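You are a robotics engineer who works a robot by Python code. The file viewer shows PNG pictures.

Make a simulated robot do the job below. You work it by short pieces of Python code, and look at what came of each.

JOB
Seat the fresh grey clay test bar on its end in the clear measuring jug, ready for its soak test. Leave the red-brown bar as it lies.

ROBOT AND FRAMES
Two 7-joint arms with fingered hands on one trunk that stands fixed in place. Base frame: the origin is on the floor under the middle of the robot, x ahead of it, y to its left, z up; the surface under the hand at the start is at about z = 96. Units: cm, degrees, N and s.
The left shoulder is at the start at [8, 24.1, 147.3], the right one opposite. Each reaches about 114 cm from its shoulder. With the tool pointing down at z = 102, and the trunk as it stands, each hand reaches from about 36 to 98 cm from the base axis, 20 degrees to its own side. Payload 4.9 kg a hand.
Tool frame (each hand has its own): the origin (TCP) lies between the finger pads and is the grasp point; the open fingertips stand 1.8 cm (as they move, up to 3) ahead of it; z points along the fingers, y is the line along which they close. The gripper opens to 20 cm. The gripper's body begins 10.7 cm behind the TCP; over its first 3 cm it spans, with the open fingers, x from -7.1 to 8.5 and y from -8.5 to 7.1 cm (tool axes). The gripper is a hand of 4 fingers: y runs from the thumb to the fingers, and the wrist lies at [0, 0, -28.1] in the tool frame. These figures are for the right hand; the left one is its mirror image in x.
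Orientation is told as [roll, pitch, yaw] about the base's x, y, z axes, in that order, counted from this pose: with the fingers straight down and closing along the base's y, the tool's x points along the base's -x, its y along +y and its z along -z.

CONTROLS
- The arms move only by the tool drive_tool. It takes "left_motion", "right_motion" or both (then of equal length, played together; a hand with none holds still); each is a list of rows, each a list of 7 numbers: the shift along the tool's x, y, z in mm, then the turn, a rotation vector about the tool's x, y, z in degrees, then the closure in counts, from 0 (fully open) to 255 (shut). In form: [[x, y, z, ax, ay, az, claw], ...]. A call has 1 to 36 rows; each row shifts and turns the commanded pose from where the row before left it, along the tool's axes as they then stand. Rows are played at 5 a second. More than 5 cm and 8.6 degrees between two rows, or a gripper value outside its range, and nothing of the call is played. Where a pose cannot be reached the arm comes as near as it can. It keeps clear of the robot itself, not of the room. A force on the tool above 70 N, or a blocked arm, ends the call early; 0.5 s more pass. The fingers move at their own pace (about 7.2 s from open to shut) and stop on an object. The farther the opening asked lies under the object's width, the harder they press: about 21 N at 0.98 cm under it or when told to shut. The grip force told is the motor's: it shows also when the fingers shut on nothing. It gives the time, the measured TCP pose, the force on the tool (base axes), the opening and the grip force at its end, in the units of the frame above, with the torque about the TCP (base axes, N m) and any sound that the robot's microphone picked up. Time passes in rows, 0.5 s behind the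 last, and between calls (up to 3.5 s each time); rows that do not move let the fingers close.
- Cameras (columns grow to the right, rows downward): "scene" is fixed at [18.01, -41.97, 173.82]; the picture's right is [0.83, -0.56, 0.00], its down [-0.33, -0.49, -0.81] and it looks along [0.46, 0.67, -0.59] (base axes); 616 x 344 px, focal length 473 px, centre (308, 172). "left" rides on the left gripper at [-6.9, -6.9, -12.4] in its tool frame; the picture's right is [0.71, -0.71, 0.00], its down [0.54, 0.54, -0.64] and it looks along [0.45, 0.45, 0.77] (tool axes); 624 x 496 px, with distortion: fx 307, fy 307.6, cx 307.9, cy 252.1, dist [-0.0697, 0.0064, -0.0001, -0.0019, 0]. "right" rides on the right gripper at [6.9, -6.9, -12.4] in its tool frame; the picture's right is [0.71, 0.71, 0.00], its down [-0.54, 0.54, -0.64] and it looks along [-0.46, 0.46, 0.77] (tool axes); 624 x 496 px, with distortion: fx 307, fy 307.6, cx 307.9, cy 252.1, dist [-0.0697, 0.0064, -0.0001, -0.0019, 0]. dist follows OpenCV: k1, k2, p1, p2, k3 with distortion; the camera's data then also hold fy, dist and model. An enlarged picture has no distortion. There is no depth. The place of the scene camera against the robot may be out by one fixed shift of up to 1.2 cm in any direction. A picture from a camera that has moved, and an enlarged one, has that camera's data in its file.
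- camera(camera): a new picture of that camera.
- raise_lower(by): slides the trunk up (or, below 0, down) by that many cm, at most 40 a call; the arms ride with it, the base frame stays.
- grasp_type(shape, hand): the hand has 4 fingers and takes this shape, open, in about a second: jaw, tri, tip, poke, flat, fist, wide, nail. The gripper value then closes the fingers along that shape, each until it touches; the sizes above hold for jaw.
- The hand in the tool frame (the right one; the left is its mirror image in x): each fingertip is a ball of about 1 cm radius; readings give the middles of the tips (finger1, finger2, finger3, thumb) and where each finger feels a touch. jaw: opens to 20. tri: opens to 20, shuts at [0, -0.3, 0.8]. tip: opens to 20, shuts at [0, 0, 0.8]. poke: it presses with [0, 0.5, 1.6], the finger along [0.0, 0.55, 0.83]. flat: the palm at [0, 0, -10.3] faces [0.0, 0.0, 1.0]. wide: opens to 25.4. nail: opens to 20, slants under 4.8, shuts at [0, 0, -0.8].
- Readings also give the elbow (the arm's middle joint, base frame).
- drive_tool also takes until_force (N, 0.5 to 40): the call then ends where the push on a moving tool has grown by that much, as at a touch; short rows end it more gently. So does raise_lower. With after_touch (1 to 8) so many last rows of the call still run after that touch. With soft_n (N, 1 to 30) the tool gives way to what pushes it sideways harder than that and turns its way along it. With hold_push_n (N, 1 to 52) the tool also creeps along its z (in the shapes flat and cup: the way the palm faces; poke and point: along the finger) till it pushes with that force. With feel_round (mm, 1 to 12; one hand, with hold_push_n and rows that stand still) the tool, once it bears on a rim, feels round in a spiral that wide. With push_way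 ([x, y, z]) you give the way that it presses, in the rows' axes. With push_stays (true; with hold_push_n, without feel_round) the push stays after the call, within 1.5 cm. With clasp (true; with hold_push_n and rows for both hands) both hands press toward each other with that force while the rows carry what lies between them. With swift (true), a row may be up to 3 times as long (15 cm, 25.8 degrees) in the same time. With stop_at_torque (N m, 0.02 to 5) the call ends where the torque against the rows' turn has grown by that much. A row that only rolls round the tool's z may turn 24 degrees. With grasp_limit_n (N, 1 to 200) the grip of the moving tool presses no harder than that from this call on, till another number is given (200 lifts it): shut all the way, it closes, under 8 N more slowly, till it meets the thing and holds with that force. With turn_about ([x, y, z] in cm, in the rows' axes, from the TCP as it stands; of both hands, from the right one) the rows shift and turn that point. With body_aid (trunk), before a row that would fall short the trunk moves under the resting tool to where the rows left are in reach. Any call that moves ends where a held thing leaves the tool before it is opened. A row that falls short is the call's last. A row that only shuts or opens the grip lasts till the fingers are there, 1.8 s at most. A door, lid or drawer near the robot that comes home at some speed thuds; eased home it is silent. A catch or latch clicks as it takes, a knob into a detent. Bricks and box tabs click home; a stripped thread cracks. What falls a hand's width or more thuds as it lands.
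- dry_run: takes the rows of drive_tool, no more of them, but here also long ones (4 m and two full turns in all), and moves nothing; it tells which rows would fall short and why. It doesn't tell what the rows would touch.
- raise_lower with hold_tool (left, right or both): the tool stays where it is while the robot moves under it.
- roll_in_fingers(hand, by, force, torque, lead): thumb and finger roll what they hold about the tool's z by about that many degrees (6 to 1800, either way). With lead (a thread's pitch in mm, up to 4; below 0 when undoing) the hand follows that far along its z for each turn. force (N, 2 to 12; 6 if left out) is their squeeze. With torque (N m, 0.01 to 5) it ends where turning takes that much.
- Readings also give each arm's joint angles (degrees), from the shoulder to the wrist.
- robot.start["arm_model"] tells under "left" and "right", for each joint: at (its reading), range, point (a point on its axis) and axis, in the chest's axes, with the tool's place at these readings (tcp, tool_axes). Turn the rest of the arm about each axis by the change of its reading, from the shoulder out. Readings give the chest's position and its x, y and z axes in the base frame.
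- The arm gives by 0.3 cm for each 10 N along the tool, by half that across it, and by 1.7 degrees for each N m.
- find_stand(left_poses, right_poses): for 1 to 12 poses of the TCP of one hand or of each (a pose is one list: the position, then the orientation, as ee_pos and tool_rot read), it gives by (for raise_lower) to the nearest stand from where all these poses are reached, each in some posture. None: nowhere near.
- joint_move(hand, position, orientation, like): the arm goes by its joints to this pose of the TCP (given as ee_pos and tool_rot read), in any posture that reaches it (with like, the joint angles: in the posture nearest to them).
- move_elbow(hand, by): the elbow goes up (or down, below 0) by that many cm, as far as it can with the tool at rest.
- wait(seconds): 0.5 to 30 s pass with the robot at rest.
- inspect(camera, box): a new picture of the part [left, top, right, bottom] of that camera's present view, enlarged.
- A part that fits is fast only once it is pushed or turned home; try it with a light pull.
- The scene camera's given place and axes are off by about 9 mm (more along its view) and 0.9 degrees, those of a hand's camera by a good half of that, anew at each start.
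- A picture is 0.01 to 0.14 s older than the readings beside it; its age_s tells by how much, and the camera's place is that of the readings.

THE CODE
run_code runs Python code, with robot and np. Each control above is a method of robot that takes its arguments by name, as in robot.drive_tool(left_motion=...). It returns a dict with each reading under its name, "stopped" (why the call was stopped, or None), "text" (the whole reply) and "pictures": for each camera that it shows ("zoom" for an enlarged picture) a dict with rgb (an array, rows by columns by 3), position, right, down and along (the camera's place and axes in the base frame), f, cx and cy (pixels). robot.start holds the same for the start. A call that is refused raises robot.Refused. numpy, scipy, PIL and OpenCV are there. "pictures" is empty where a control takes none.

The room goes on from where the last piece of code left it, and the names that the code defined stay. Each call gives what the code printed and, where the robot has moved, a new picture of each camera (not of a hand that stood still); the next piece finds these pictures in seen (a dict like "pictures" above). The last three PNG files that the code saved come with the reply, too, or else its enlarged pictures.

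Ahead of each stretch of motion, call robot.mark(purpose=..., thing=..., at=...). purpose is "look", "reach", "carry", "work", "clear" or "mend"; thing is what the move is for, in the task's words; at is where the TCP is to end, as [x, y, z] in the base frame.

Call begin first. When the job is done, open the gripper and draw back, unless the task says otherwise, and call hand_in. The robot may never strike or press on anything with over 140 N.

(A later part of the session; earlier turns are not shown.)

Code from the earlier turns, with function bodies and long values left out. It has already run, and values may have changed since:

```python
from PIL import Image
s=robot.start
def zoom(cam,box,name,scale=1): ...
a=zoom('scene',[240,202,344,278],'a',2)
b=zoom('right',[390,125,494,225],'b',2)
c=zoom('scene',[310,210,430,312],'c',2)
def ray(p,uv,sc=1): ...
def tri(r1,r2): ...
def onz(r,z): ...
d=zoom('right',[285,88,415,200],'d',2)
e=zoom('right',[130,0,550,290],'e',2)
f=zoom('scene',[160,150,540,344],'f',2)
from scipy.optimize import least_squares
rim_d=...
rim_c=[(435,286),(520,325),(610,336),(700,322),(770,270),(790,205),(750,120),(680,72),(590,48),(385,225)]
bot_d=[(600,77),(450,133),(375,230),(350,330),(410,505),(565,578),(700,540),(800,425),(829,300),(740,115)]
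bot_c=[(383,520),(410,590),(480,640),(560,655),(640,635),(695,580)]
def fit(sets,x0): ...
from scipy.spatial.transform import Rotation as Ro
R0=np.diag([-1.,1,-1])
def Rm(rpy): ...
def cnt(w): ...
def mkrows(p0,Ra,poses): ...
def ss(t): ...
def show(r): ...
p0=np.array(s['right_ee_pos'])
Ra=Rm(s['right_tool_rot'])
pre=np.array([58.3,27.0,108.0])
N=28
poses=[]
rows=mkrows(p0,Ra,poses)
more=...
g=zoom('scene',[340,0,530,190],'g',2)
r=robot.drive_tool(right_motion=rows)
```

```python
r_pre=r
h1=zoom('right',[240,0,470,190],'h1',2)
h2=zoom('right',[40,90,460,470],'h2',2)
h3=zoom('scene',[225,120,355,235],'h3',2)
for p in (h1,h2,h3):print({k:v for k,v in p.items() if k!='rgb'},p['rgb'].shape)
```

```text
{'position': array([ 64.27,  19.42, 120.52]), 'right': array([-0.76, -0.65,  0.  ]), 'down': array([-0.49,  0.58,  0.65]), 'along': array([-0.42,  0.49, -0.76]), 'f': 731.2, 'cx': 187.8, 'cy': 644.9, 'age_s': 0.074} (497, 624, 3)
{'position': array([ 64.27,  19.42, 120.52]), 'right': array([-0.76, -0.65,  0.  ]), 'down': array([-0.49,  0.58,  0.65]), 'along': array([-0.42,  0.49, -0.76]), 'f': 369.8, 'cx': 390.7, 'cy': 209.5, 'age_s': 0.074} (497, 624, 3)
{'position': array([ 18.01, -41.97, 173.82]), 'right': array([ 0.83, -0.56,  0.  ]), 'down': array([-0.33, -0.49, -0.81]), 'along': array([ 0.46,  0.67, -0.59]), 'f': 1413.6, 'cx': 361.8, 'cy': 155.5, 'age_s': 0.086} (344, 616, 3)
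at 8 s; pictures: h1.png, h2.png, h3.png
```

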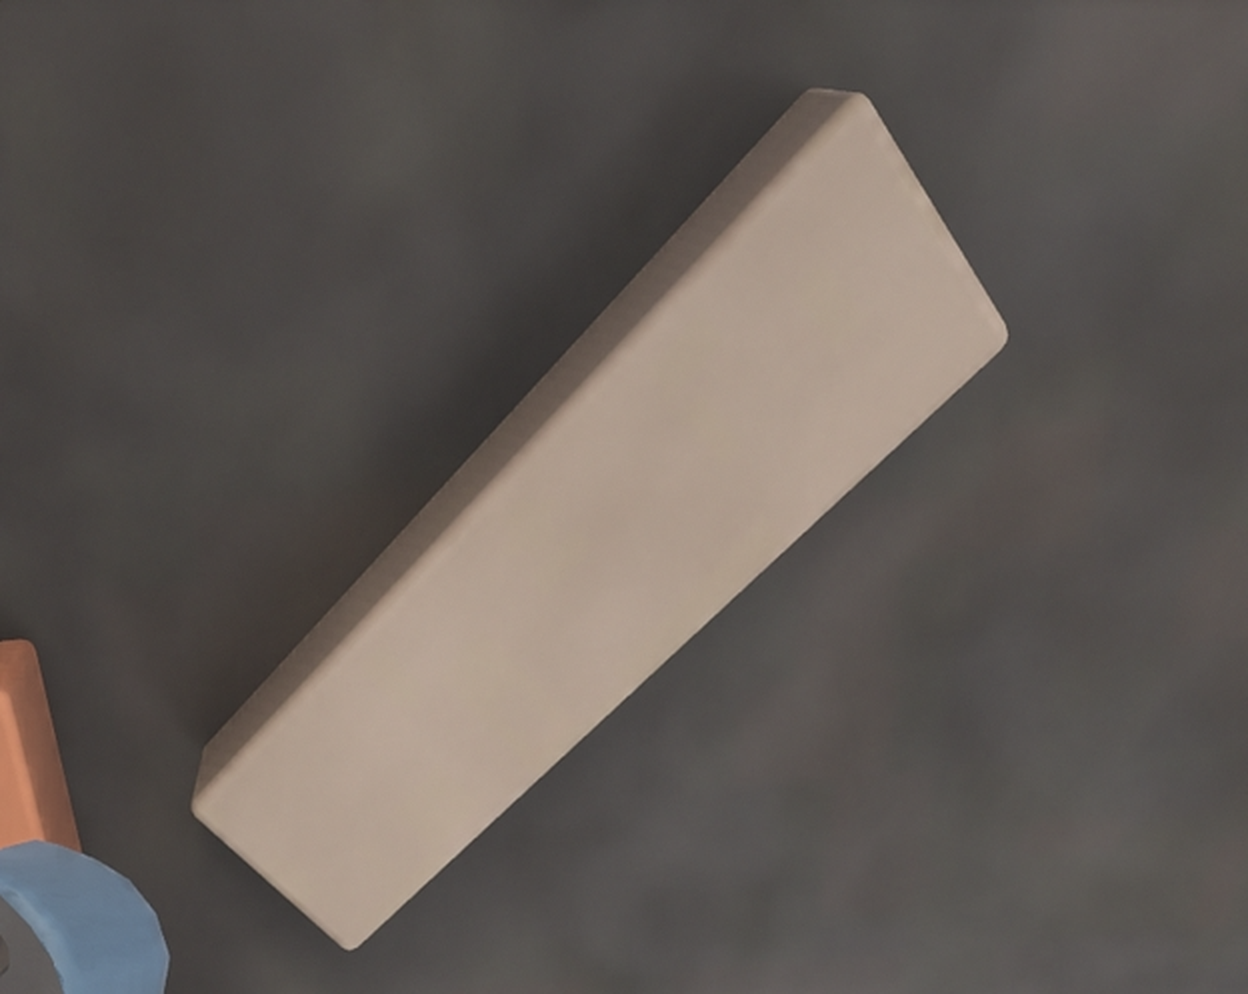

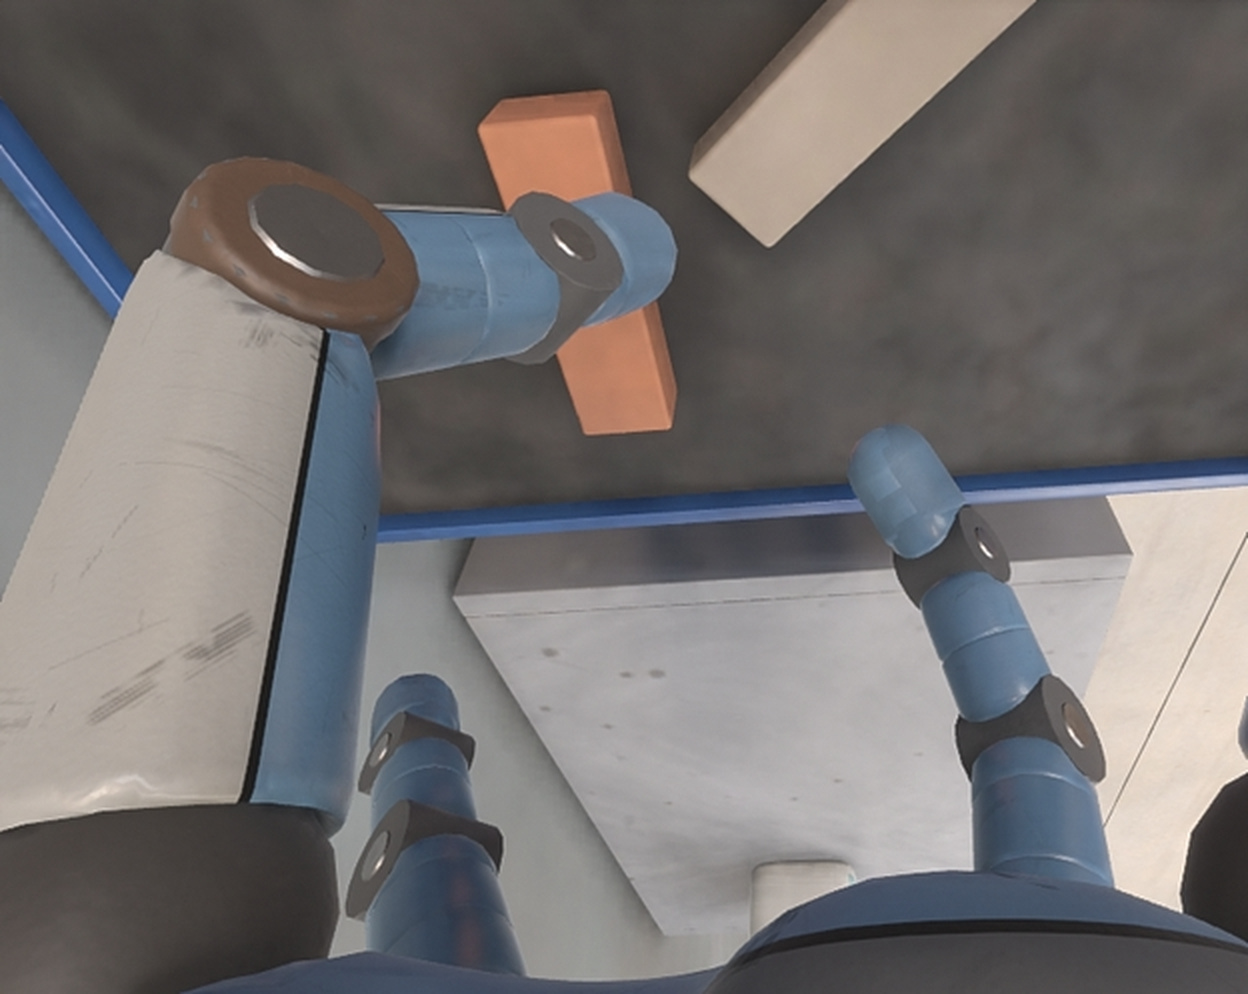

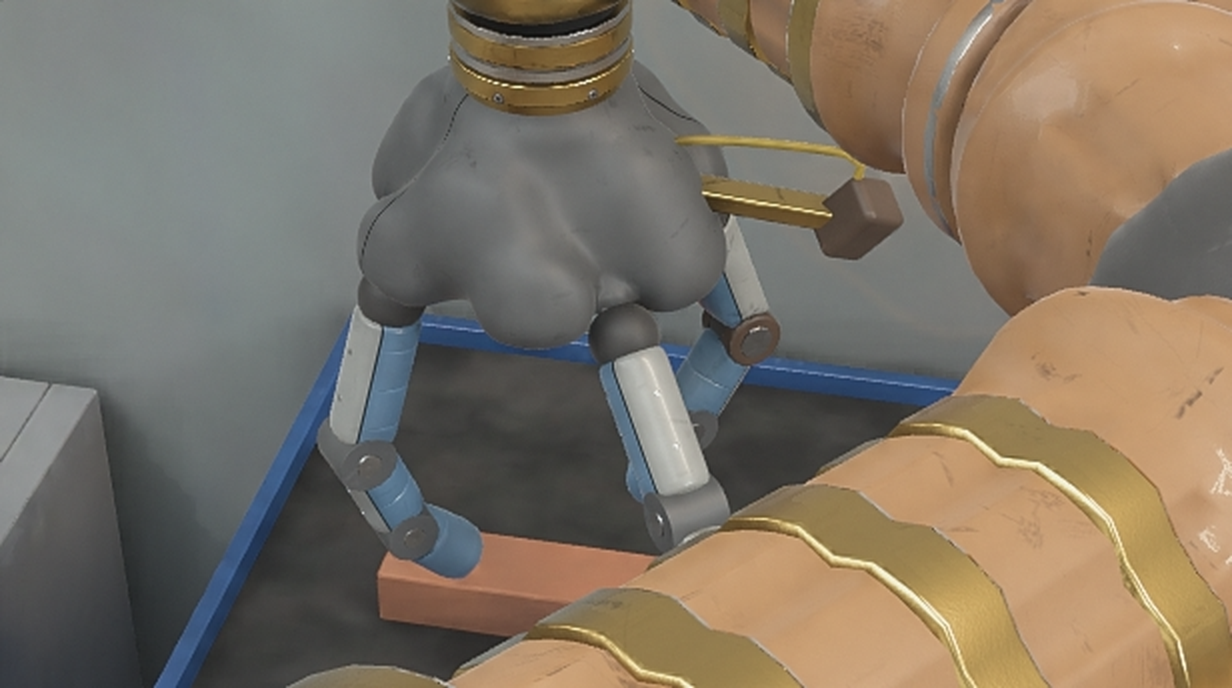

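```python
def camadj(p,x):
    # x: shift (cm) and turn (deg) in the camera's own axes
    M=np.array([p['right'],p['down'],p['along']]).T
    M2=M@Ro.from_rotvec(x[3:6],degrees=True).as_matrix()
    q=dict(p);q['position']=p['position']+M@x[:3];q['right'],q['down'],q['along']=M2.T;return q
def proj(p,P,sc=2):
    v=np.array(P)-p['position'];z=v@p['along']
    return (np.array([p['cx']+p['f']*(v@p['right'])/z,p['cy']+p['f']*(v@p['down'])/z]).T+.5)*sc-.5
def corner(b,z0,sg):
    cx,cy,yw,L,W,H=b;u=np.array([np.cos(np.radians(yw)),np.sin(np.radians(yw)),0]);w=np.array([u[1],-u[0],0])
    return np.array([cx,cy,z0])+u*L/2*sg[0]+w*W/2*sg[1]+np.array([0,0,H*sg[2]])
G=[('s',a,{(-1,-1,1):(680,590),(-1,1,1):(805,538),(1,1,1):(580,238),(1,-1,1):(460,283),(-1,-1,0):(680,657),(-1,1,0):(803,606),(1,-1,0):(463,350)}),
('h',b,{(-1,-1,1):(413,122),(-1,1,1):(247,243),(1,1,1):(522,671),(1,-1,1):(679,572),(-1,-1,0):(377,81),(-1,1,0):(215,199)}),
('h',h1,{(-1,-1,1):(1012,338),(-1,1,1):(863,92),(1,1,1):(189,808),(1,-1,1):(350,954),(-1,1,0):(810,87),(1,1,0):(204,748)})]
Rr=[('s',a,{(-1,-1,1):(676,191),(1,-1,1):(236,126),(1,1,1):(273,46),(-1,1,1):(702,104),(-1,-1,0):(676,254),(1,-1,0):(241,192)}),
('h',b,{(-1,-1,1):(398,767),(1,-1,1):(954,767),(1,1,1):(901,901),(-1,1,1):(364,903),(-1,-1,0):(370,714),(1,-1,0):(908,711)}),
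('h',h2,{(-1,1,1):(477,126),(-1,-1,0):(608,90),(1,1,1):(585,435),(1,-1,1):(672,430)})]
def tool2base(r,v,h='right'): return np.array(r[h+'_ee_pos'])+Rm(r[h+'_tool_rot'])@np.array(v)
T=[('h',h2,tool2base(r_pre,r_pre['right_fingertips'][1]),(891,468)),('h',h2,tool2base(r_pre,r_pre['right_fingertips'][3]),(620,250)),
('s',h3,tool2base(r_pre,r_pre['right_fingertips'][1]),(455,550)),('s',g,tool2base(s,s['right_fingertips'][0]),(367,566)),('s',g,tool2base(s,s['right_fingertips'][3]),(826,618))]
def res(x):
    A={'h':x[:6],'s':x[6:12]};z0=x[12];o=[]
    for S,bb in ((G,x[13:19]),(Rr,x[19:25])):
        for k,p,D in S:
            q=camadj(p,A[k])
            for sg,uv in D.items(): o+=list((proj(q,corner(bb,z0,sg))-uv)/3)
    for k,p,P,uv in T: o+=list((proj(camadj(p,A[k]),P)-uv)/4)
    jx,jy,zr,rr,rb=x[25:30]
    for k,p,pts,z,R in (('h',d,rim_d,zr,rr),('s',c,rim_c,zr,rr),('h',d,bot_d,z0+.1,rb),('s',c,bot_c,z0+.1,rb)):
        q=camadj(p,A[k])
        for uv in pts:
            P=onz(ray(q,uv,2),z);o.append((np.hypot(P[0]-jx,P[1]-jy)-R)/.1)
    o+=list(x[:3]/.35)+list(x[3:6]/.35)+list(x[6:9]/.8)+list(x[9:12]/.6)
    return np.array(o)
x0=np.r_[np.zeros(12),95.5,58.1,22.4,85,12,3.5,2.4,60.5,33.9,136,12,3.5,2.4,64.8,6.5,109.5,6,5.1]
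sol=least_squares(res,x0);X=sol.x;sd=np.sqrt(np.diag(np.linalg.inv(sol.jac.T@sol.jac)))
print('hand',X[:6],'scene',X[6:12]);print('z0',X[12],sd[12]);print('grey',X[13:19],sd[13:19]);print('red',X[19:25]);print('jug',X[25:],sd[25:]);print(np.std(sol.fun),np.abs(sol.fun).max());print(sol.fun[70:80])
q=camadj(h2,X[:6]);Rt=Rm(r_pre['right_tool_rot']);pt=np.array(r_pre['right_ee_pos'])
for n,uv in (('thPIP',(315,232)),('thDIP',(573,238)),('f2DIP',(985,541)),('f2PIP',(1075,722))):
    o,dd=ray(q,uv,2);o=Rt.T@(o-pt);dd=Rt.T@dd
    print(n,[o+dd*(xx-o[0])/dd[0] for xx in (1.0,1.3)])
```

```text
hand [ 0.1  -0.14  0.35 -0.23  0.16  0.34] scene [ 0.81 -0.01  0.14  0.26 -0.36 -0.64]
z0 96.15896566993436 0.1500432395693036
grey [58.23 22.11 85.08 11.86  3.42  2.37] [0.05 0.07 0.24 0.05 0.03 0.05]
red [ 60.52  33.56 134.9   11.93   3.41   2.34]
jug [ 64.65   6.34 110.64   5.89   5.01] [0.06 0.08 0.13 0.03 0.03]
0.48485995779065494 1.4840763833487927
[-1.3  -1.25  0.53  1.48  0.28 -0.87  1.03  0.58 -0.46  0.28]
thPIP [array([ 1.  , -7.62, -4.94]), array([ 1.3 , -7.57, -5.31])]
thDIP [array([ 1.  , -5.17, -1.61]), array([ 1.3 , -5.24, -2.15])]
f2DIP [array([ 1.  ,  6.15, -0.97]), array([ 1.3 ,  5.51, -1.53])]
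f2PIP [array([ 1.  ,  7.94, -4.72]), array([ 1.3 ,  7.21, -5.09])]
at 8 s; pictures: none, as the robot has not moved
```

```python
H=lambda p:camadj(p,X[:6]);S=lambda p:camadj(p,X[6:12])
J=X[25:27]
inner=[(1020,480),(1026,560),(1024,650),(1026,720),(1020,770),(1008,797),(985,820),(950,840),(880,864),(800,895),(720,918),(630,927),(530,911),(435,853),(360,765),(331,640),(352,513),(425,392),(553,294),(715,256),(848,283),(953,366)]
pp=np.array([onz(ray(H(d),uv,2),X[27])[:2]-J for uv in inner])
print(np.c_[np.degrees(np.arctan2(pp[:,1],pp[:,0])),np.hypot(*pp.T)])
print('spout',tri(ray(H(d),(1010,805),2),ray(S(c),(385,75),2)))
fl_d=[(600,91),(450,148),(380,245),(359,330),(420,497),(565,557),(690,527),(790,425),(820,310)]
fl_c=[(392,520),(420,588),(480,628),(560,641),(640,620),(690,570),(699,520),(640,435),(545,410),(440,437)]
print('floor',fit([(H(d),fl_d),(S(c),fl_c)],[64,6,96,5]))
def toolray(p,uv,r,sc=2):
    Rt=Rm(r['right_tool_rot']);o,dd=ray(p,uv,sc);return Rt.T@(o-np.array(r['right_ee_pos'])),Rt.T@dd
def onax(rr,i,v): return rr[0]+rr[1]*(v-rr[0][i])/rr[1][i]
for n,uv,xx in (('mcp',(388,296),0),('pip',(369,465),1.3),('dip',(415,539),1.2),('tip',(455,550),0),('back1',(349,492),0),('back2',(384,536),0),('in1',(398,455),0),('in2',(424,503),0),('thpip',(756,340),1.4)):
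    print(n,onax(toolray(S(h3),uv,r_pre),0,xx))
for n,u1,u2 in (('pip',(369,465),(1075,722)),('dip',(415,539),(985,541)),('thpip',(756,340),(315,232))):
    print(n,tri(toolray(S(h3),u1,r_pre),toolray(H(h2),u2,r_pre)))
for n,uv,yy in (('mcp',(520,225),0),('pip',(447,401),-1.35),('dip',(402,512),-1.2),('tip',(367,566),0)):
    print('open',n,onax(toolray(S(g),uv,s),1,yy))
k1=zoom('scene',[232,165,292,222],'k1',2)
k2=zoom('right',[320,245,460,420],'k2',2)
k3=zoom('right',[55,130,275,250],'k3',2)
```

```text
[[ 158.76    5.77]
 [ 145.18    5.71]
 [ 129.82    5.9 ]
 [ 118.83    6.4 ]
 [ 111.5     6.78]
 [ 107.25    6.9 ]
 [ 102.74    6.83]
 [  97.38    6.6 ]
 [  87.13    6.05]
 [  73.08    5.77]
 [  58.53    5.71]
 [  42.27    5.73]
 [  23.68    5.78]
 [   2.6     5.72]
 [ -19.04    5.81]
 [ -42.07    5.77]
 [ -63.65    5.76]
 [ -85.78    5.75]
 [-109.91    5.76]
 [-134.87    5.76]
 [-156.14    5.75]
 [-178.45    5.67]]
spout (array([ 62.64,  12.97, 110.83]), array([ 0.  , -0.01, -0.  ]))
floor (array([64.52,  6.19, 96.57,  4.7 ]), np.float64(0.08747891316013955))
mcp [  0.     5.9  -10.88]
pip [ 1.3   7.52 -5.19]
dip [ 1.2   6.01 -1.22]
tip [0.   4.05 0.98]
back1 [ 0.    7.85 -3.19]
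back2 [ 0.    6.7  -0.74]
in1 [ 0.    5.96 -4.12]
in2 [ 0.    5.11 -1.63]
thpip [ 1.4  -7.49 -5.35]
pip (array([ 1.17,  7.45, -5.01]), array([ 0.07, -0.01,  0.07]))
dip (array([ 1.09,  5.97, -1.12]), array([-0.,  0., -0.]))
thpip (array([ 1.23, -7.58, -5.21]), array([-0.01,  0.  , -0.  ]))
open mcp [  5.75   0.   -10.94]
open pip [ 9.47 -1.35 -6.1 ]
open dip [10.84 -1.2  -2.16]
open tip [11.12  0.    0.64]
at 8 s; pictures: k1.png, k2.png, k3.png
```

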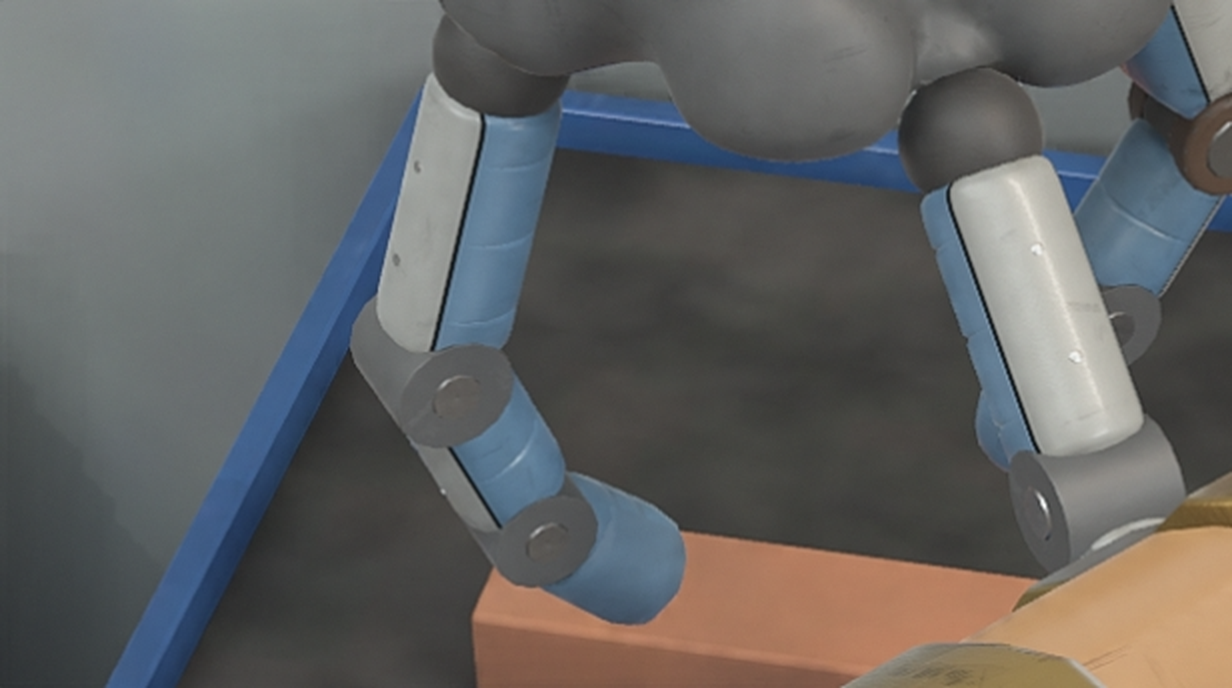

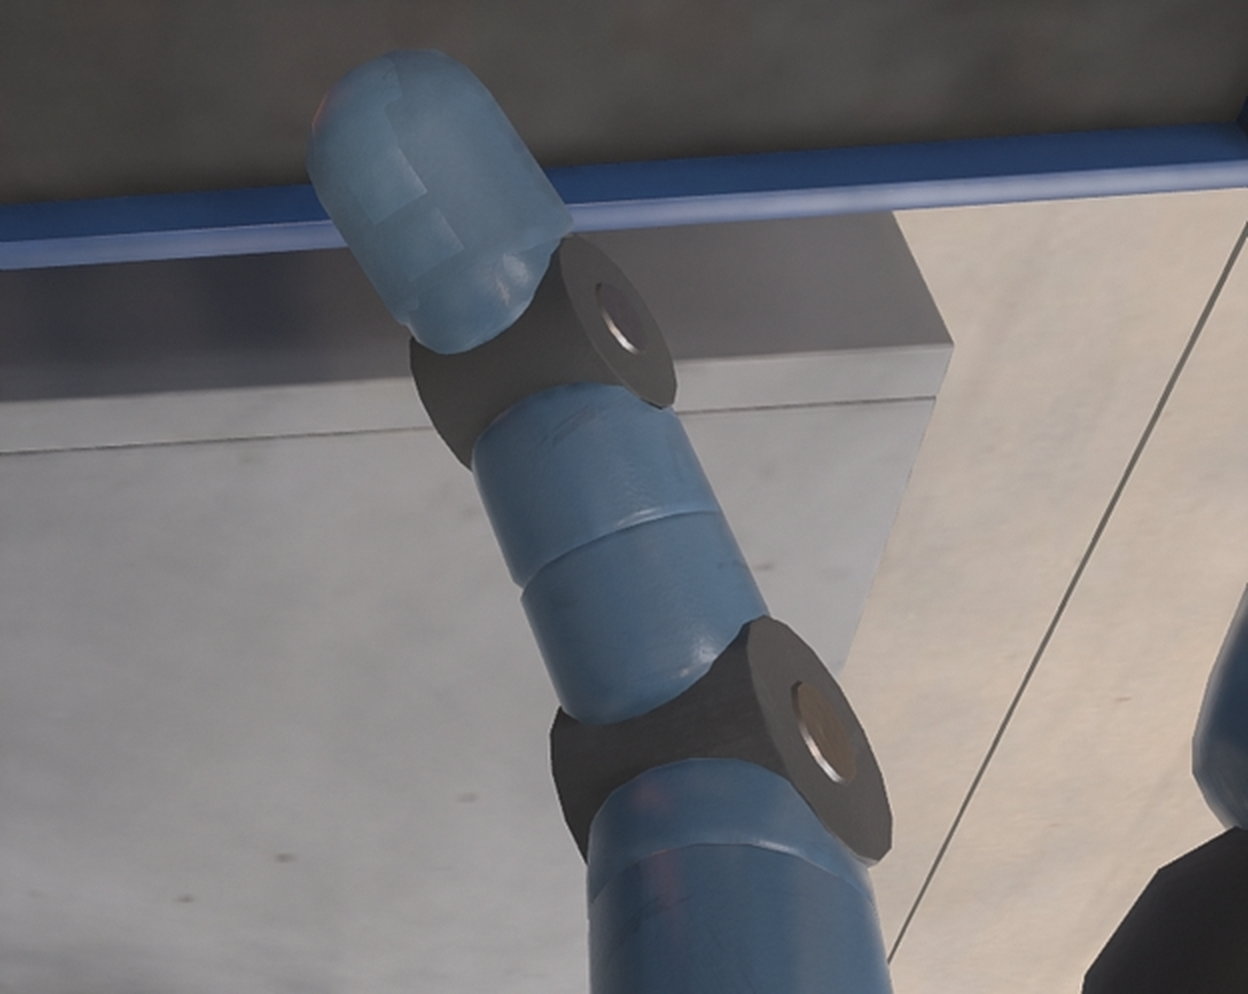

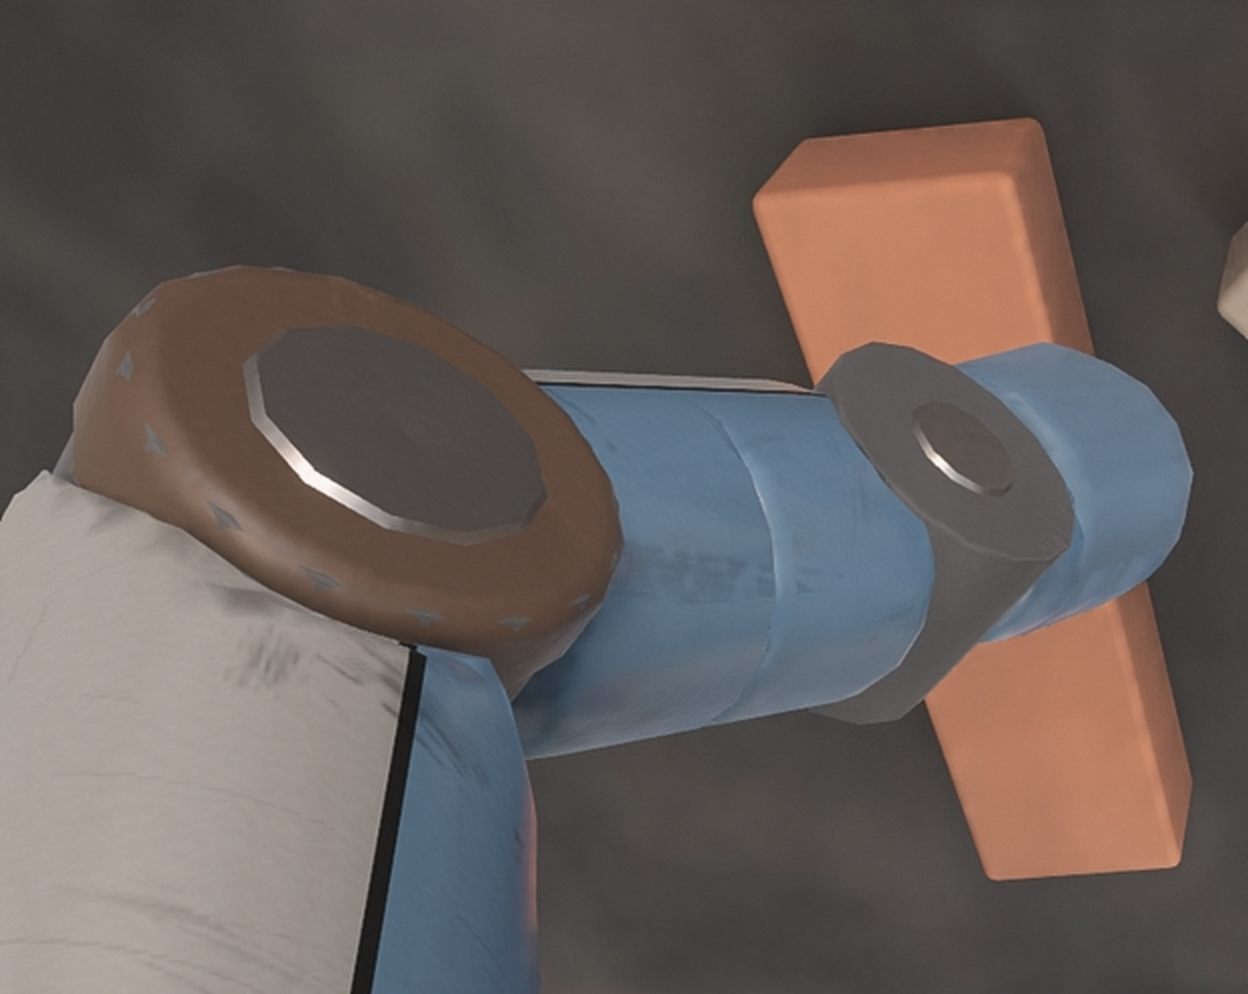

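```python
def cur(r): return np.array(r['right_ee_pos']),Rm(r['right_tool_rot'])
def line(r,q,rpy,n,cl):
    p,R=cur(r);rv=Ro.from_matrix(R.T@Rm(rpy)).as_rotvec()
    return mkrows(p,R,[(p+(np.array(q)-p)*ss(i/n),R@Ro.from_rotvec(rv*ss(i/n)).as_matrix(),cl) for i in range(1,n+1)])
gp=[58.61,26.52,98.25]
robot.mark(purpose='reach',thing='grey clay test bar',at=gp)
r=robot.drive_tool(right_motion=line(r,gp,[0,0,85.1],10,cnt(4.8)));show(r)
m1=zoom('right',[200,0,620,340],'m1',2)
from PIL import ImageDraw
def boxpts(C,Rb,dim):
    return {sg:np.array(C)+Rb@(np.array(sg)*np.array(dim)/2) for sg in [(i,j,k) for i in(-1,1) for j in(-1,1) for k in(-1,1)]}
def overlay(p,pts,name,extra=[]):
    im=Image.fromarray(p['rgb']).resize((p['rgb'].shape[1]*2,p['rgb'].shape[0]*2),Image.LANCZOS);D=ImageDraw.Draw(im)
    for s1 in pts:
        for s2 in pts:
            if s1<s2 and sum(i!=j for i,j in zip(s1,s2))==1: D.line([tuple(proj(p,pts[s1])),tuple(proj(p,pts[s2]))],fill=(0,255,0),width=1)
    for P in extra:
        u=proj(p,P);D.ellipse([u[0]-2,u[1]-2,u[0]+2,u[1]+2],fill=(255,0,0))
    im.save(name+'.png')
dim=X[16:19];Rb0=Ro.from_euler('z',X[15],degrees=True).as_matrix();C0=np.r_[X[13:15],X[12]+dim[2]/2]
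overlay(H(m1),boxpts(C0,Rb0,dim),'m1',[tool2base(r,r['right_fingertips'][i]) for i in (1,3)])
```

```text
{'stopped': None, 'time': 10.0, 'right_ee_pos': [58.84, 26.45, 98.54], 'right_tool_rot': [0.2, -0.1, 85.0], 'right_force': [2.6, 0.4, 5.9], 'right_torque': [0.05, 0.33, -0.07], 'right_grip_width': 4.75, 'right_grasp_force': 0.1, 'right_shape': 'tip', 'right_fingertips': [[14.59, -0.03, -1.31], [0.06, 3.01, 0.75], [-14.61, 0.0, -1.33], [-0.03, -3.33, 0.81]], 'right_touch': [None, [0.09, 5.23, 0.13], None, None], 'right_joint angles': [-8.7, 76.5, -98.6, 73.4, 79.1, -77.9, -90.9], 'right_elbow': [50.08, -13.81, 136.19], "right joints allow a turn about the tool's z of": [270.0, -80.0]}
at 10 s; pictures: scene, right, m1.png
```

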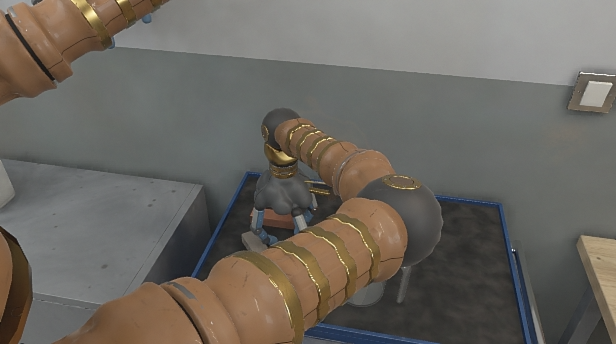

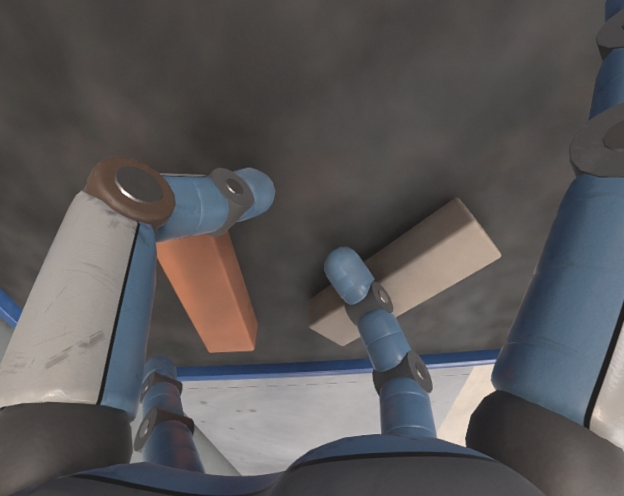

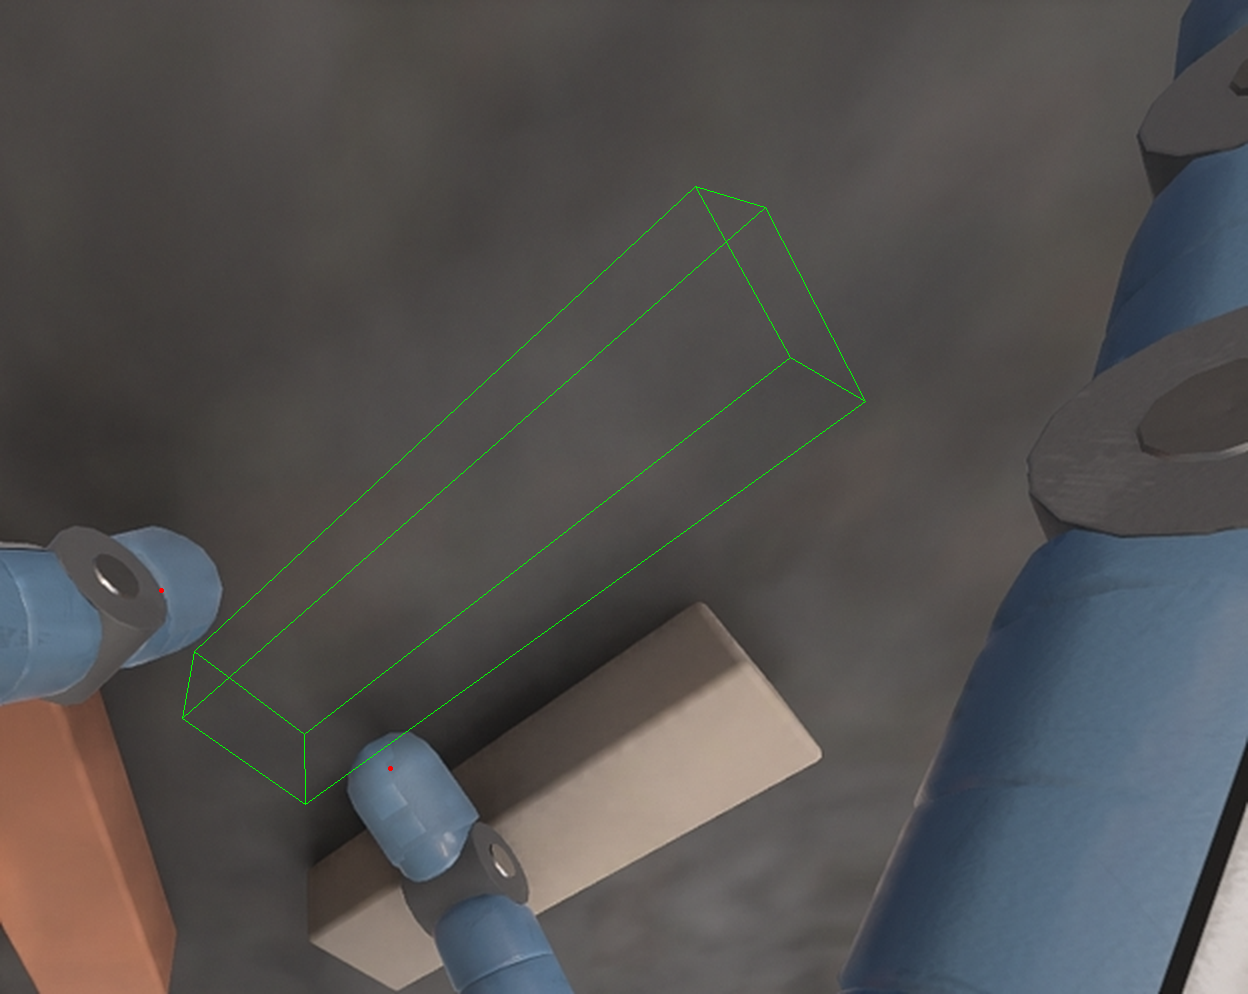

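```python
def fitflat(p,D,x0,dm):
    so=least_squares(lambda x:np.concatenate([proj(p,corner(np.r_[x,dm],X[12],sg))-uv for sg,uv in D.items()]),x0);return so.x,so.fun
nb,ff=fitflat(H(m1),{(-1,1,0):(701,600),(-1,1,1):(748,656),(-1,-1,1):(824,755),(1,1,0):(309,868),(1,1,1):(309,938),(1,-1,1):(397,991)},[52,22,85],dim)
print(nb,ff)
m2=zoom('right',[130,150,520,400],'m2',2)
overlay(H(m2),boxpts(np.r_[X[19:21],X[12]+X[24]/2],Ro.from_euler('z',X[21],degrees=True).as_matrix(),X[22:25]),'m2',list(boxpts(np.r_[nb[:2],C0[2]],Ro.from_euler('z',nb[2],degrees=True).as_matrix(),dim).values()))
```

```text
[51.76 25.98 86.24] [-1.47 -3.4   0.05  4.57  1.36 -0.03 -0.84 -0.53 -0.03  0.07  0.91 -1.91]
at 10 s; pictures: m2.png
```

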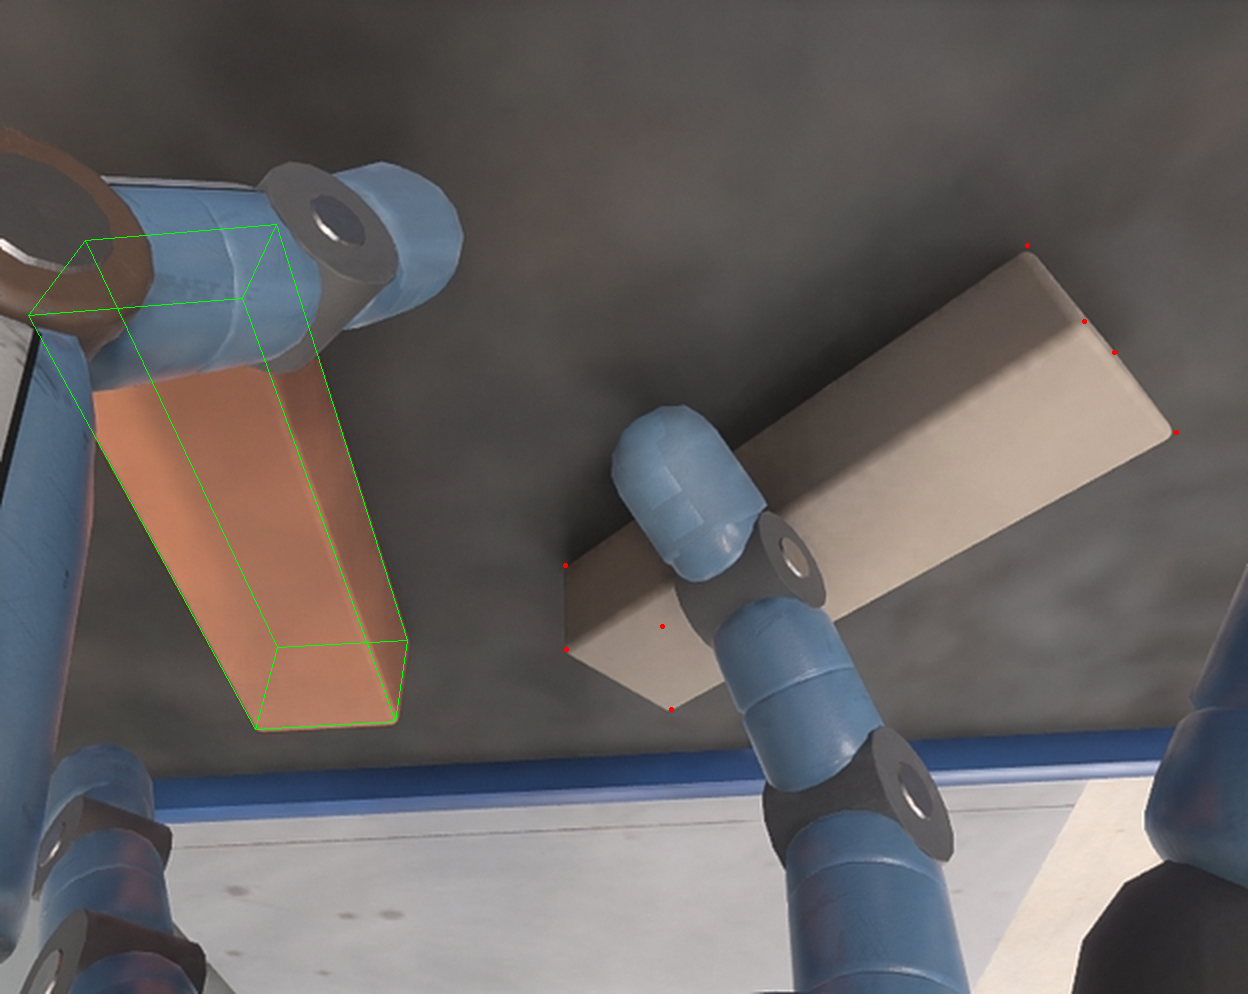

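```python
u=np.array([np.cos(np.radians(nb[2])),np.sin(np.radians(nb[2])),0])
gp=np.r_[nb[:2],98.2]+u*(dim[0]/2-1.5);print(gp)
robot.mark(purpose='mend',thing='grey clay test bar',at=[float(gp[0]),float(gp[1]),101.8])
p,R=cur(r);p=np.array([58.7,26.48,98.3])
zs=[99.2,100.6,101.8,102.4,102.7,102.7,102.5,102.2,101.9,101.8];fs=[0,0,.05,.18,.36,.56,.75,.9,.98,1]
poses=[(np.r_[p[:2]+(gp[:2]-p[:2])*t,z],Rm([0,0,85+1.2*t]),cnt(4.9)) for z,t in zip(zs,fs)]
r=robot.drive_tool(right_motion=mkrows(p,R,poses));show(r)
m3=zoom('right',[200,0,620,340],'m3',2)
Rb1=Ro.from_euler('z',nb[2],degrees=True).as_matrix();C1=np.r_[nb[:2],C0[2]]
overlay(H(m3),{},'m3',[tool2base(r,r['right_fingertips'][i]) for i in (1,3)]+list(boxpts(C1,Rb1,dim).values()))
```

```text
[52.05 30.41 98.2 ]
{'stopped': None, 'time': 12.3, 'right_ee_pos': [52.08, 30.3, 101.84], 'right_tool_rot': [-0.4, 0.0, 86.2], 'right_force': [0.3, 0.0, 0.4], 'right_torque': [0.04, 0.02, 0.02], 'right_grip_width': 4.85, 'right_grasp_force': 0.1, 'right_shape': 'tip', 'right_fingertips': [[14.59, -0.03, -1.31], [-0.06, 3.37, 0.73], [-14.61, 0.0, -1.33], [-0.03, -3.33, 0.81]], 'right_joint angles': [-12.4, 78.5, -98.0, 79.7, 79.3, -80.1, -82.3], 'right_elbow': [49.9, -10.68, 137.72], "right joints allow a turn about the tool's z of": [280.0, -90.0]}
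at 12 s; pictures: scene, right, m3.png
```

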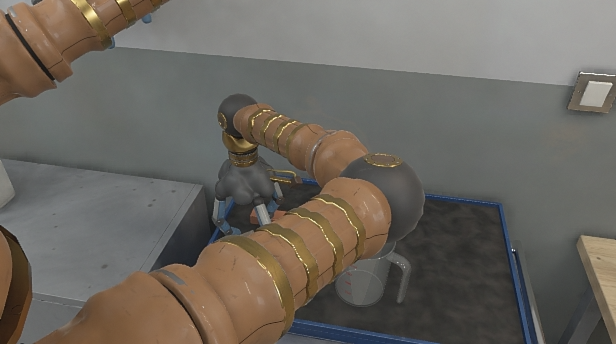

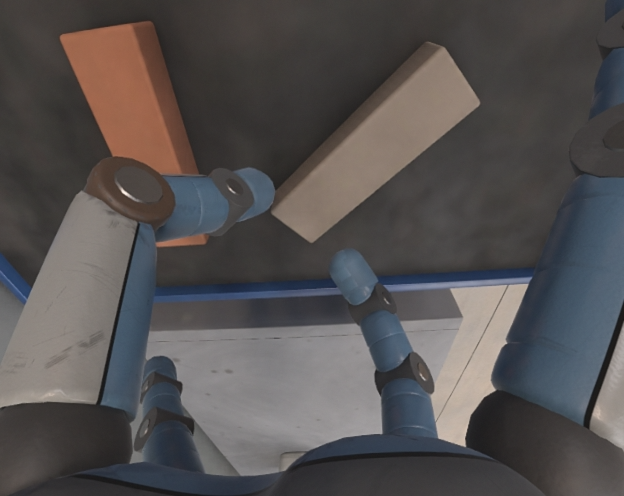

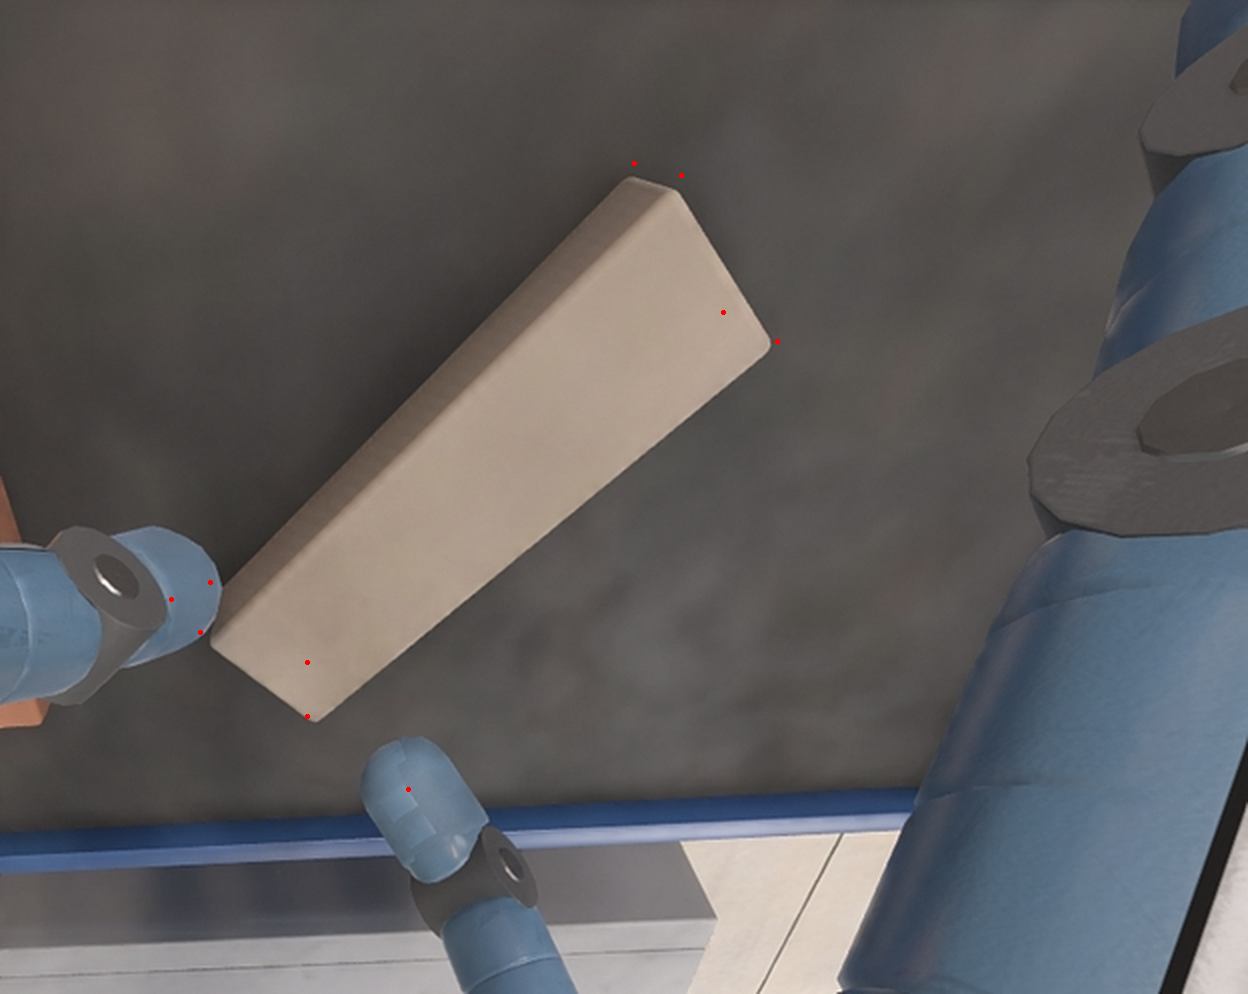

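```python
def camintool(p,r):
    pt,Rt=cur(r);return Rt.T@(p['position']-pt),Rt.T@np.array([p['right'],p['down'],p['along']]).T
np.set_printoptions(precision=3,suppress=True)
for p_,r_ in ((b,s),(h2,r_pre),(m3,r)): print(*camintool(p_,r_))
Mn=np.array([[.7071,.7071,0],[-.5425,.5425,-.6414],[-.4535,.4535,.7672]]).T
def TC(p):
    q=dict(p);q['position']=np.array([6.93,-6.93,-12.45]);q['right'],q['down'],q['along']=Mn.T;return camadj(q,X[:6])
print([proj(TC(m3),r['right_fingertips'][i]) for i in (1,3)],[proj(TC(h2),r_pre['right_fingertips'][i]) for i in (1,3)])
def fit6(p,D,C,Rb):
    def f_(x):
        P=boxpts(x[:3],Ro.from_rotvec(x[3:],degrees=True).as_matrix()@Rb,dim)
        return np.concatenate([proj(p,P[sg])-uv for sg,uv in D.items()])
    so=least_squares(f_,np.r_[C,0,0,0]);return so.x[:3],Ro.from_rotvec(so.x[3:],degrees=True).as_matrix()@Rb,so.fun
D3={(-1,1,0):(630,175),(-1,1,1):(678,189),(-1,-1,1):(774,347),(1,1,1):(210,643),(1,-1,1):(316,723)}
print(fitflat(H(m3),D3,nb,dim))
D3b={(k[0],-k[1],2*k[2]-1):v for k,v in D3.items()}
print(fit6(H(m3),D3b,C1,Rb1))
pt,Rt=cur(r);print(fit6(TC(m3),D3b,Rt.T@(C1-pt),Rt.T@Rb1))
```

```text
[  6.98   -6.892 -12.588] [[ 0.707 -0.542 -0.454]
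 [ 0.707  0.541  0.454]
 [-0.001 -0.642  0.767]]
[  7.007  -6.811 -12.626] [[ 0.71  -0.54  -0.453]
 [ 0.705  0.543  0.456]
 [-0.    -0.643  0.766]]
[  6.9    -6.949 -12.402] [[ 0.706 -0.542 -0.456]
 [ 0.709  0.541  0.454]
 [ 0.001 -0.643  0.766]]
[array([405.241, 789.862]), array([168.894, 600.228])] [array([894.139, 470.271]), array([629.503, 263.855])]
(array([51.559, 26.09 , 87.382]), array([ 0.683, -0.792, -0.751, -1.4  ,  2.296,  1.297, -2.074,  1.754,
       -0.704,  2.162]))
(array([51.524, 26.074, 97.21 ]), array([[ 0.051, -0.999, -0.013],
       [ 0.999,  0.051, -0.01 ],
       [ 0.011, -0.012,  1.   ]]), array([-0.193,  0.029,  0.071, -0.473, -0.059,  0.585, -0.151,  0.053,
        0.396, -0.173]))
(array([4.335, 0.312, 4.595]), array([[-1.   ,  0.017,  0.009],
       [ 0.017,  1.   ,  0.007],
       [-0.009,  0.007, -1.   ]]), array([-0.201,  0.033,  0.073, -0.467, -0.048,  0.578, -0.154,  0.053,
        0.393, -0.177]))
at 12 s; pictures: none, as the robot has not moved
```

```python
np.set_printoptions(precision=2,suppress=True)
robot.mark(purpose='reach',thing='grey clay test bar',at=[51.75,30.45,98.15])
cl=int(round(cnt(4.9)))
rows=[[-.5,1.8,5,0,0,-.5,cl],[-.4,1.6,5,0,0,-.5,cl]]+[[0,0,5,0,0,0,cl]]*4+[[0,0,4,0,0,0,cl],[0,0,2.8,0,0,0,cl]]
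r=robot.drive_tool(right_motion=rows,until_force=3);show(r)
m4=zoom('right',[200,0,620,340],'m4',2)
```

```text
{'stopped': None, 'time': 14.3, 'right_ee_pos': [51.64, 30.34, 98.03], 'right_tool_rot': [-0.3, 0.1, 87.0], 'right_force': [-0.1, 1.0, 0.8], 'right_torque': [0.01, -0.01, -0.02], 'right_grip_width': 4.85, 'right_grasp_force': 0.1, 'right_shape': 'tip', 'right_fingertips': [[14.59, -0.03, -1.31], [-0.06, 3.37, 0.73], [-14.61, 0.0, -1.33], [-0.03, -3.33, 0.81]], 'right_joint angles': [-13.1, 75.7, -99.0, 77.5, 77.2, -78.3, -83.8], 'right_elbow': [49.4, -10.27, 135.83], "right joints allow a turn about the tool's z of": [330.0, -80.0]}
at 14 s; pictures: scene, right, m4.png
```

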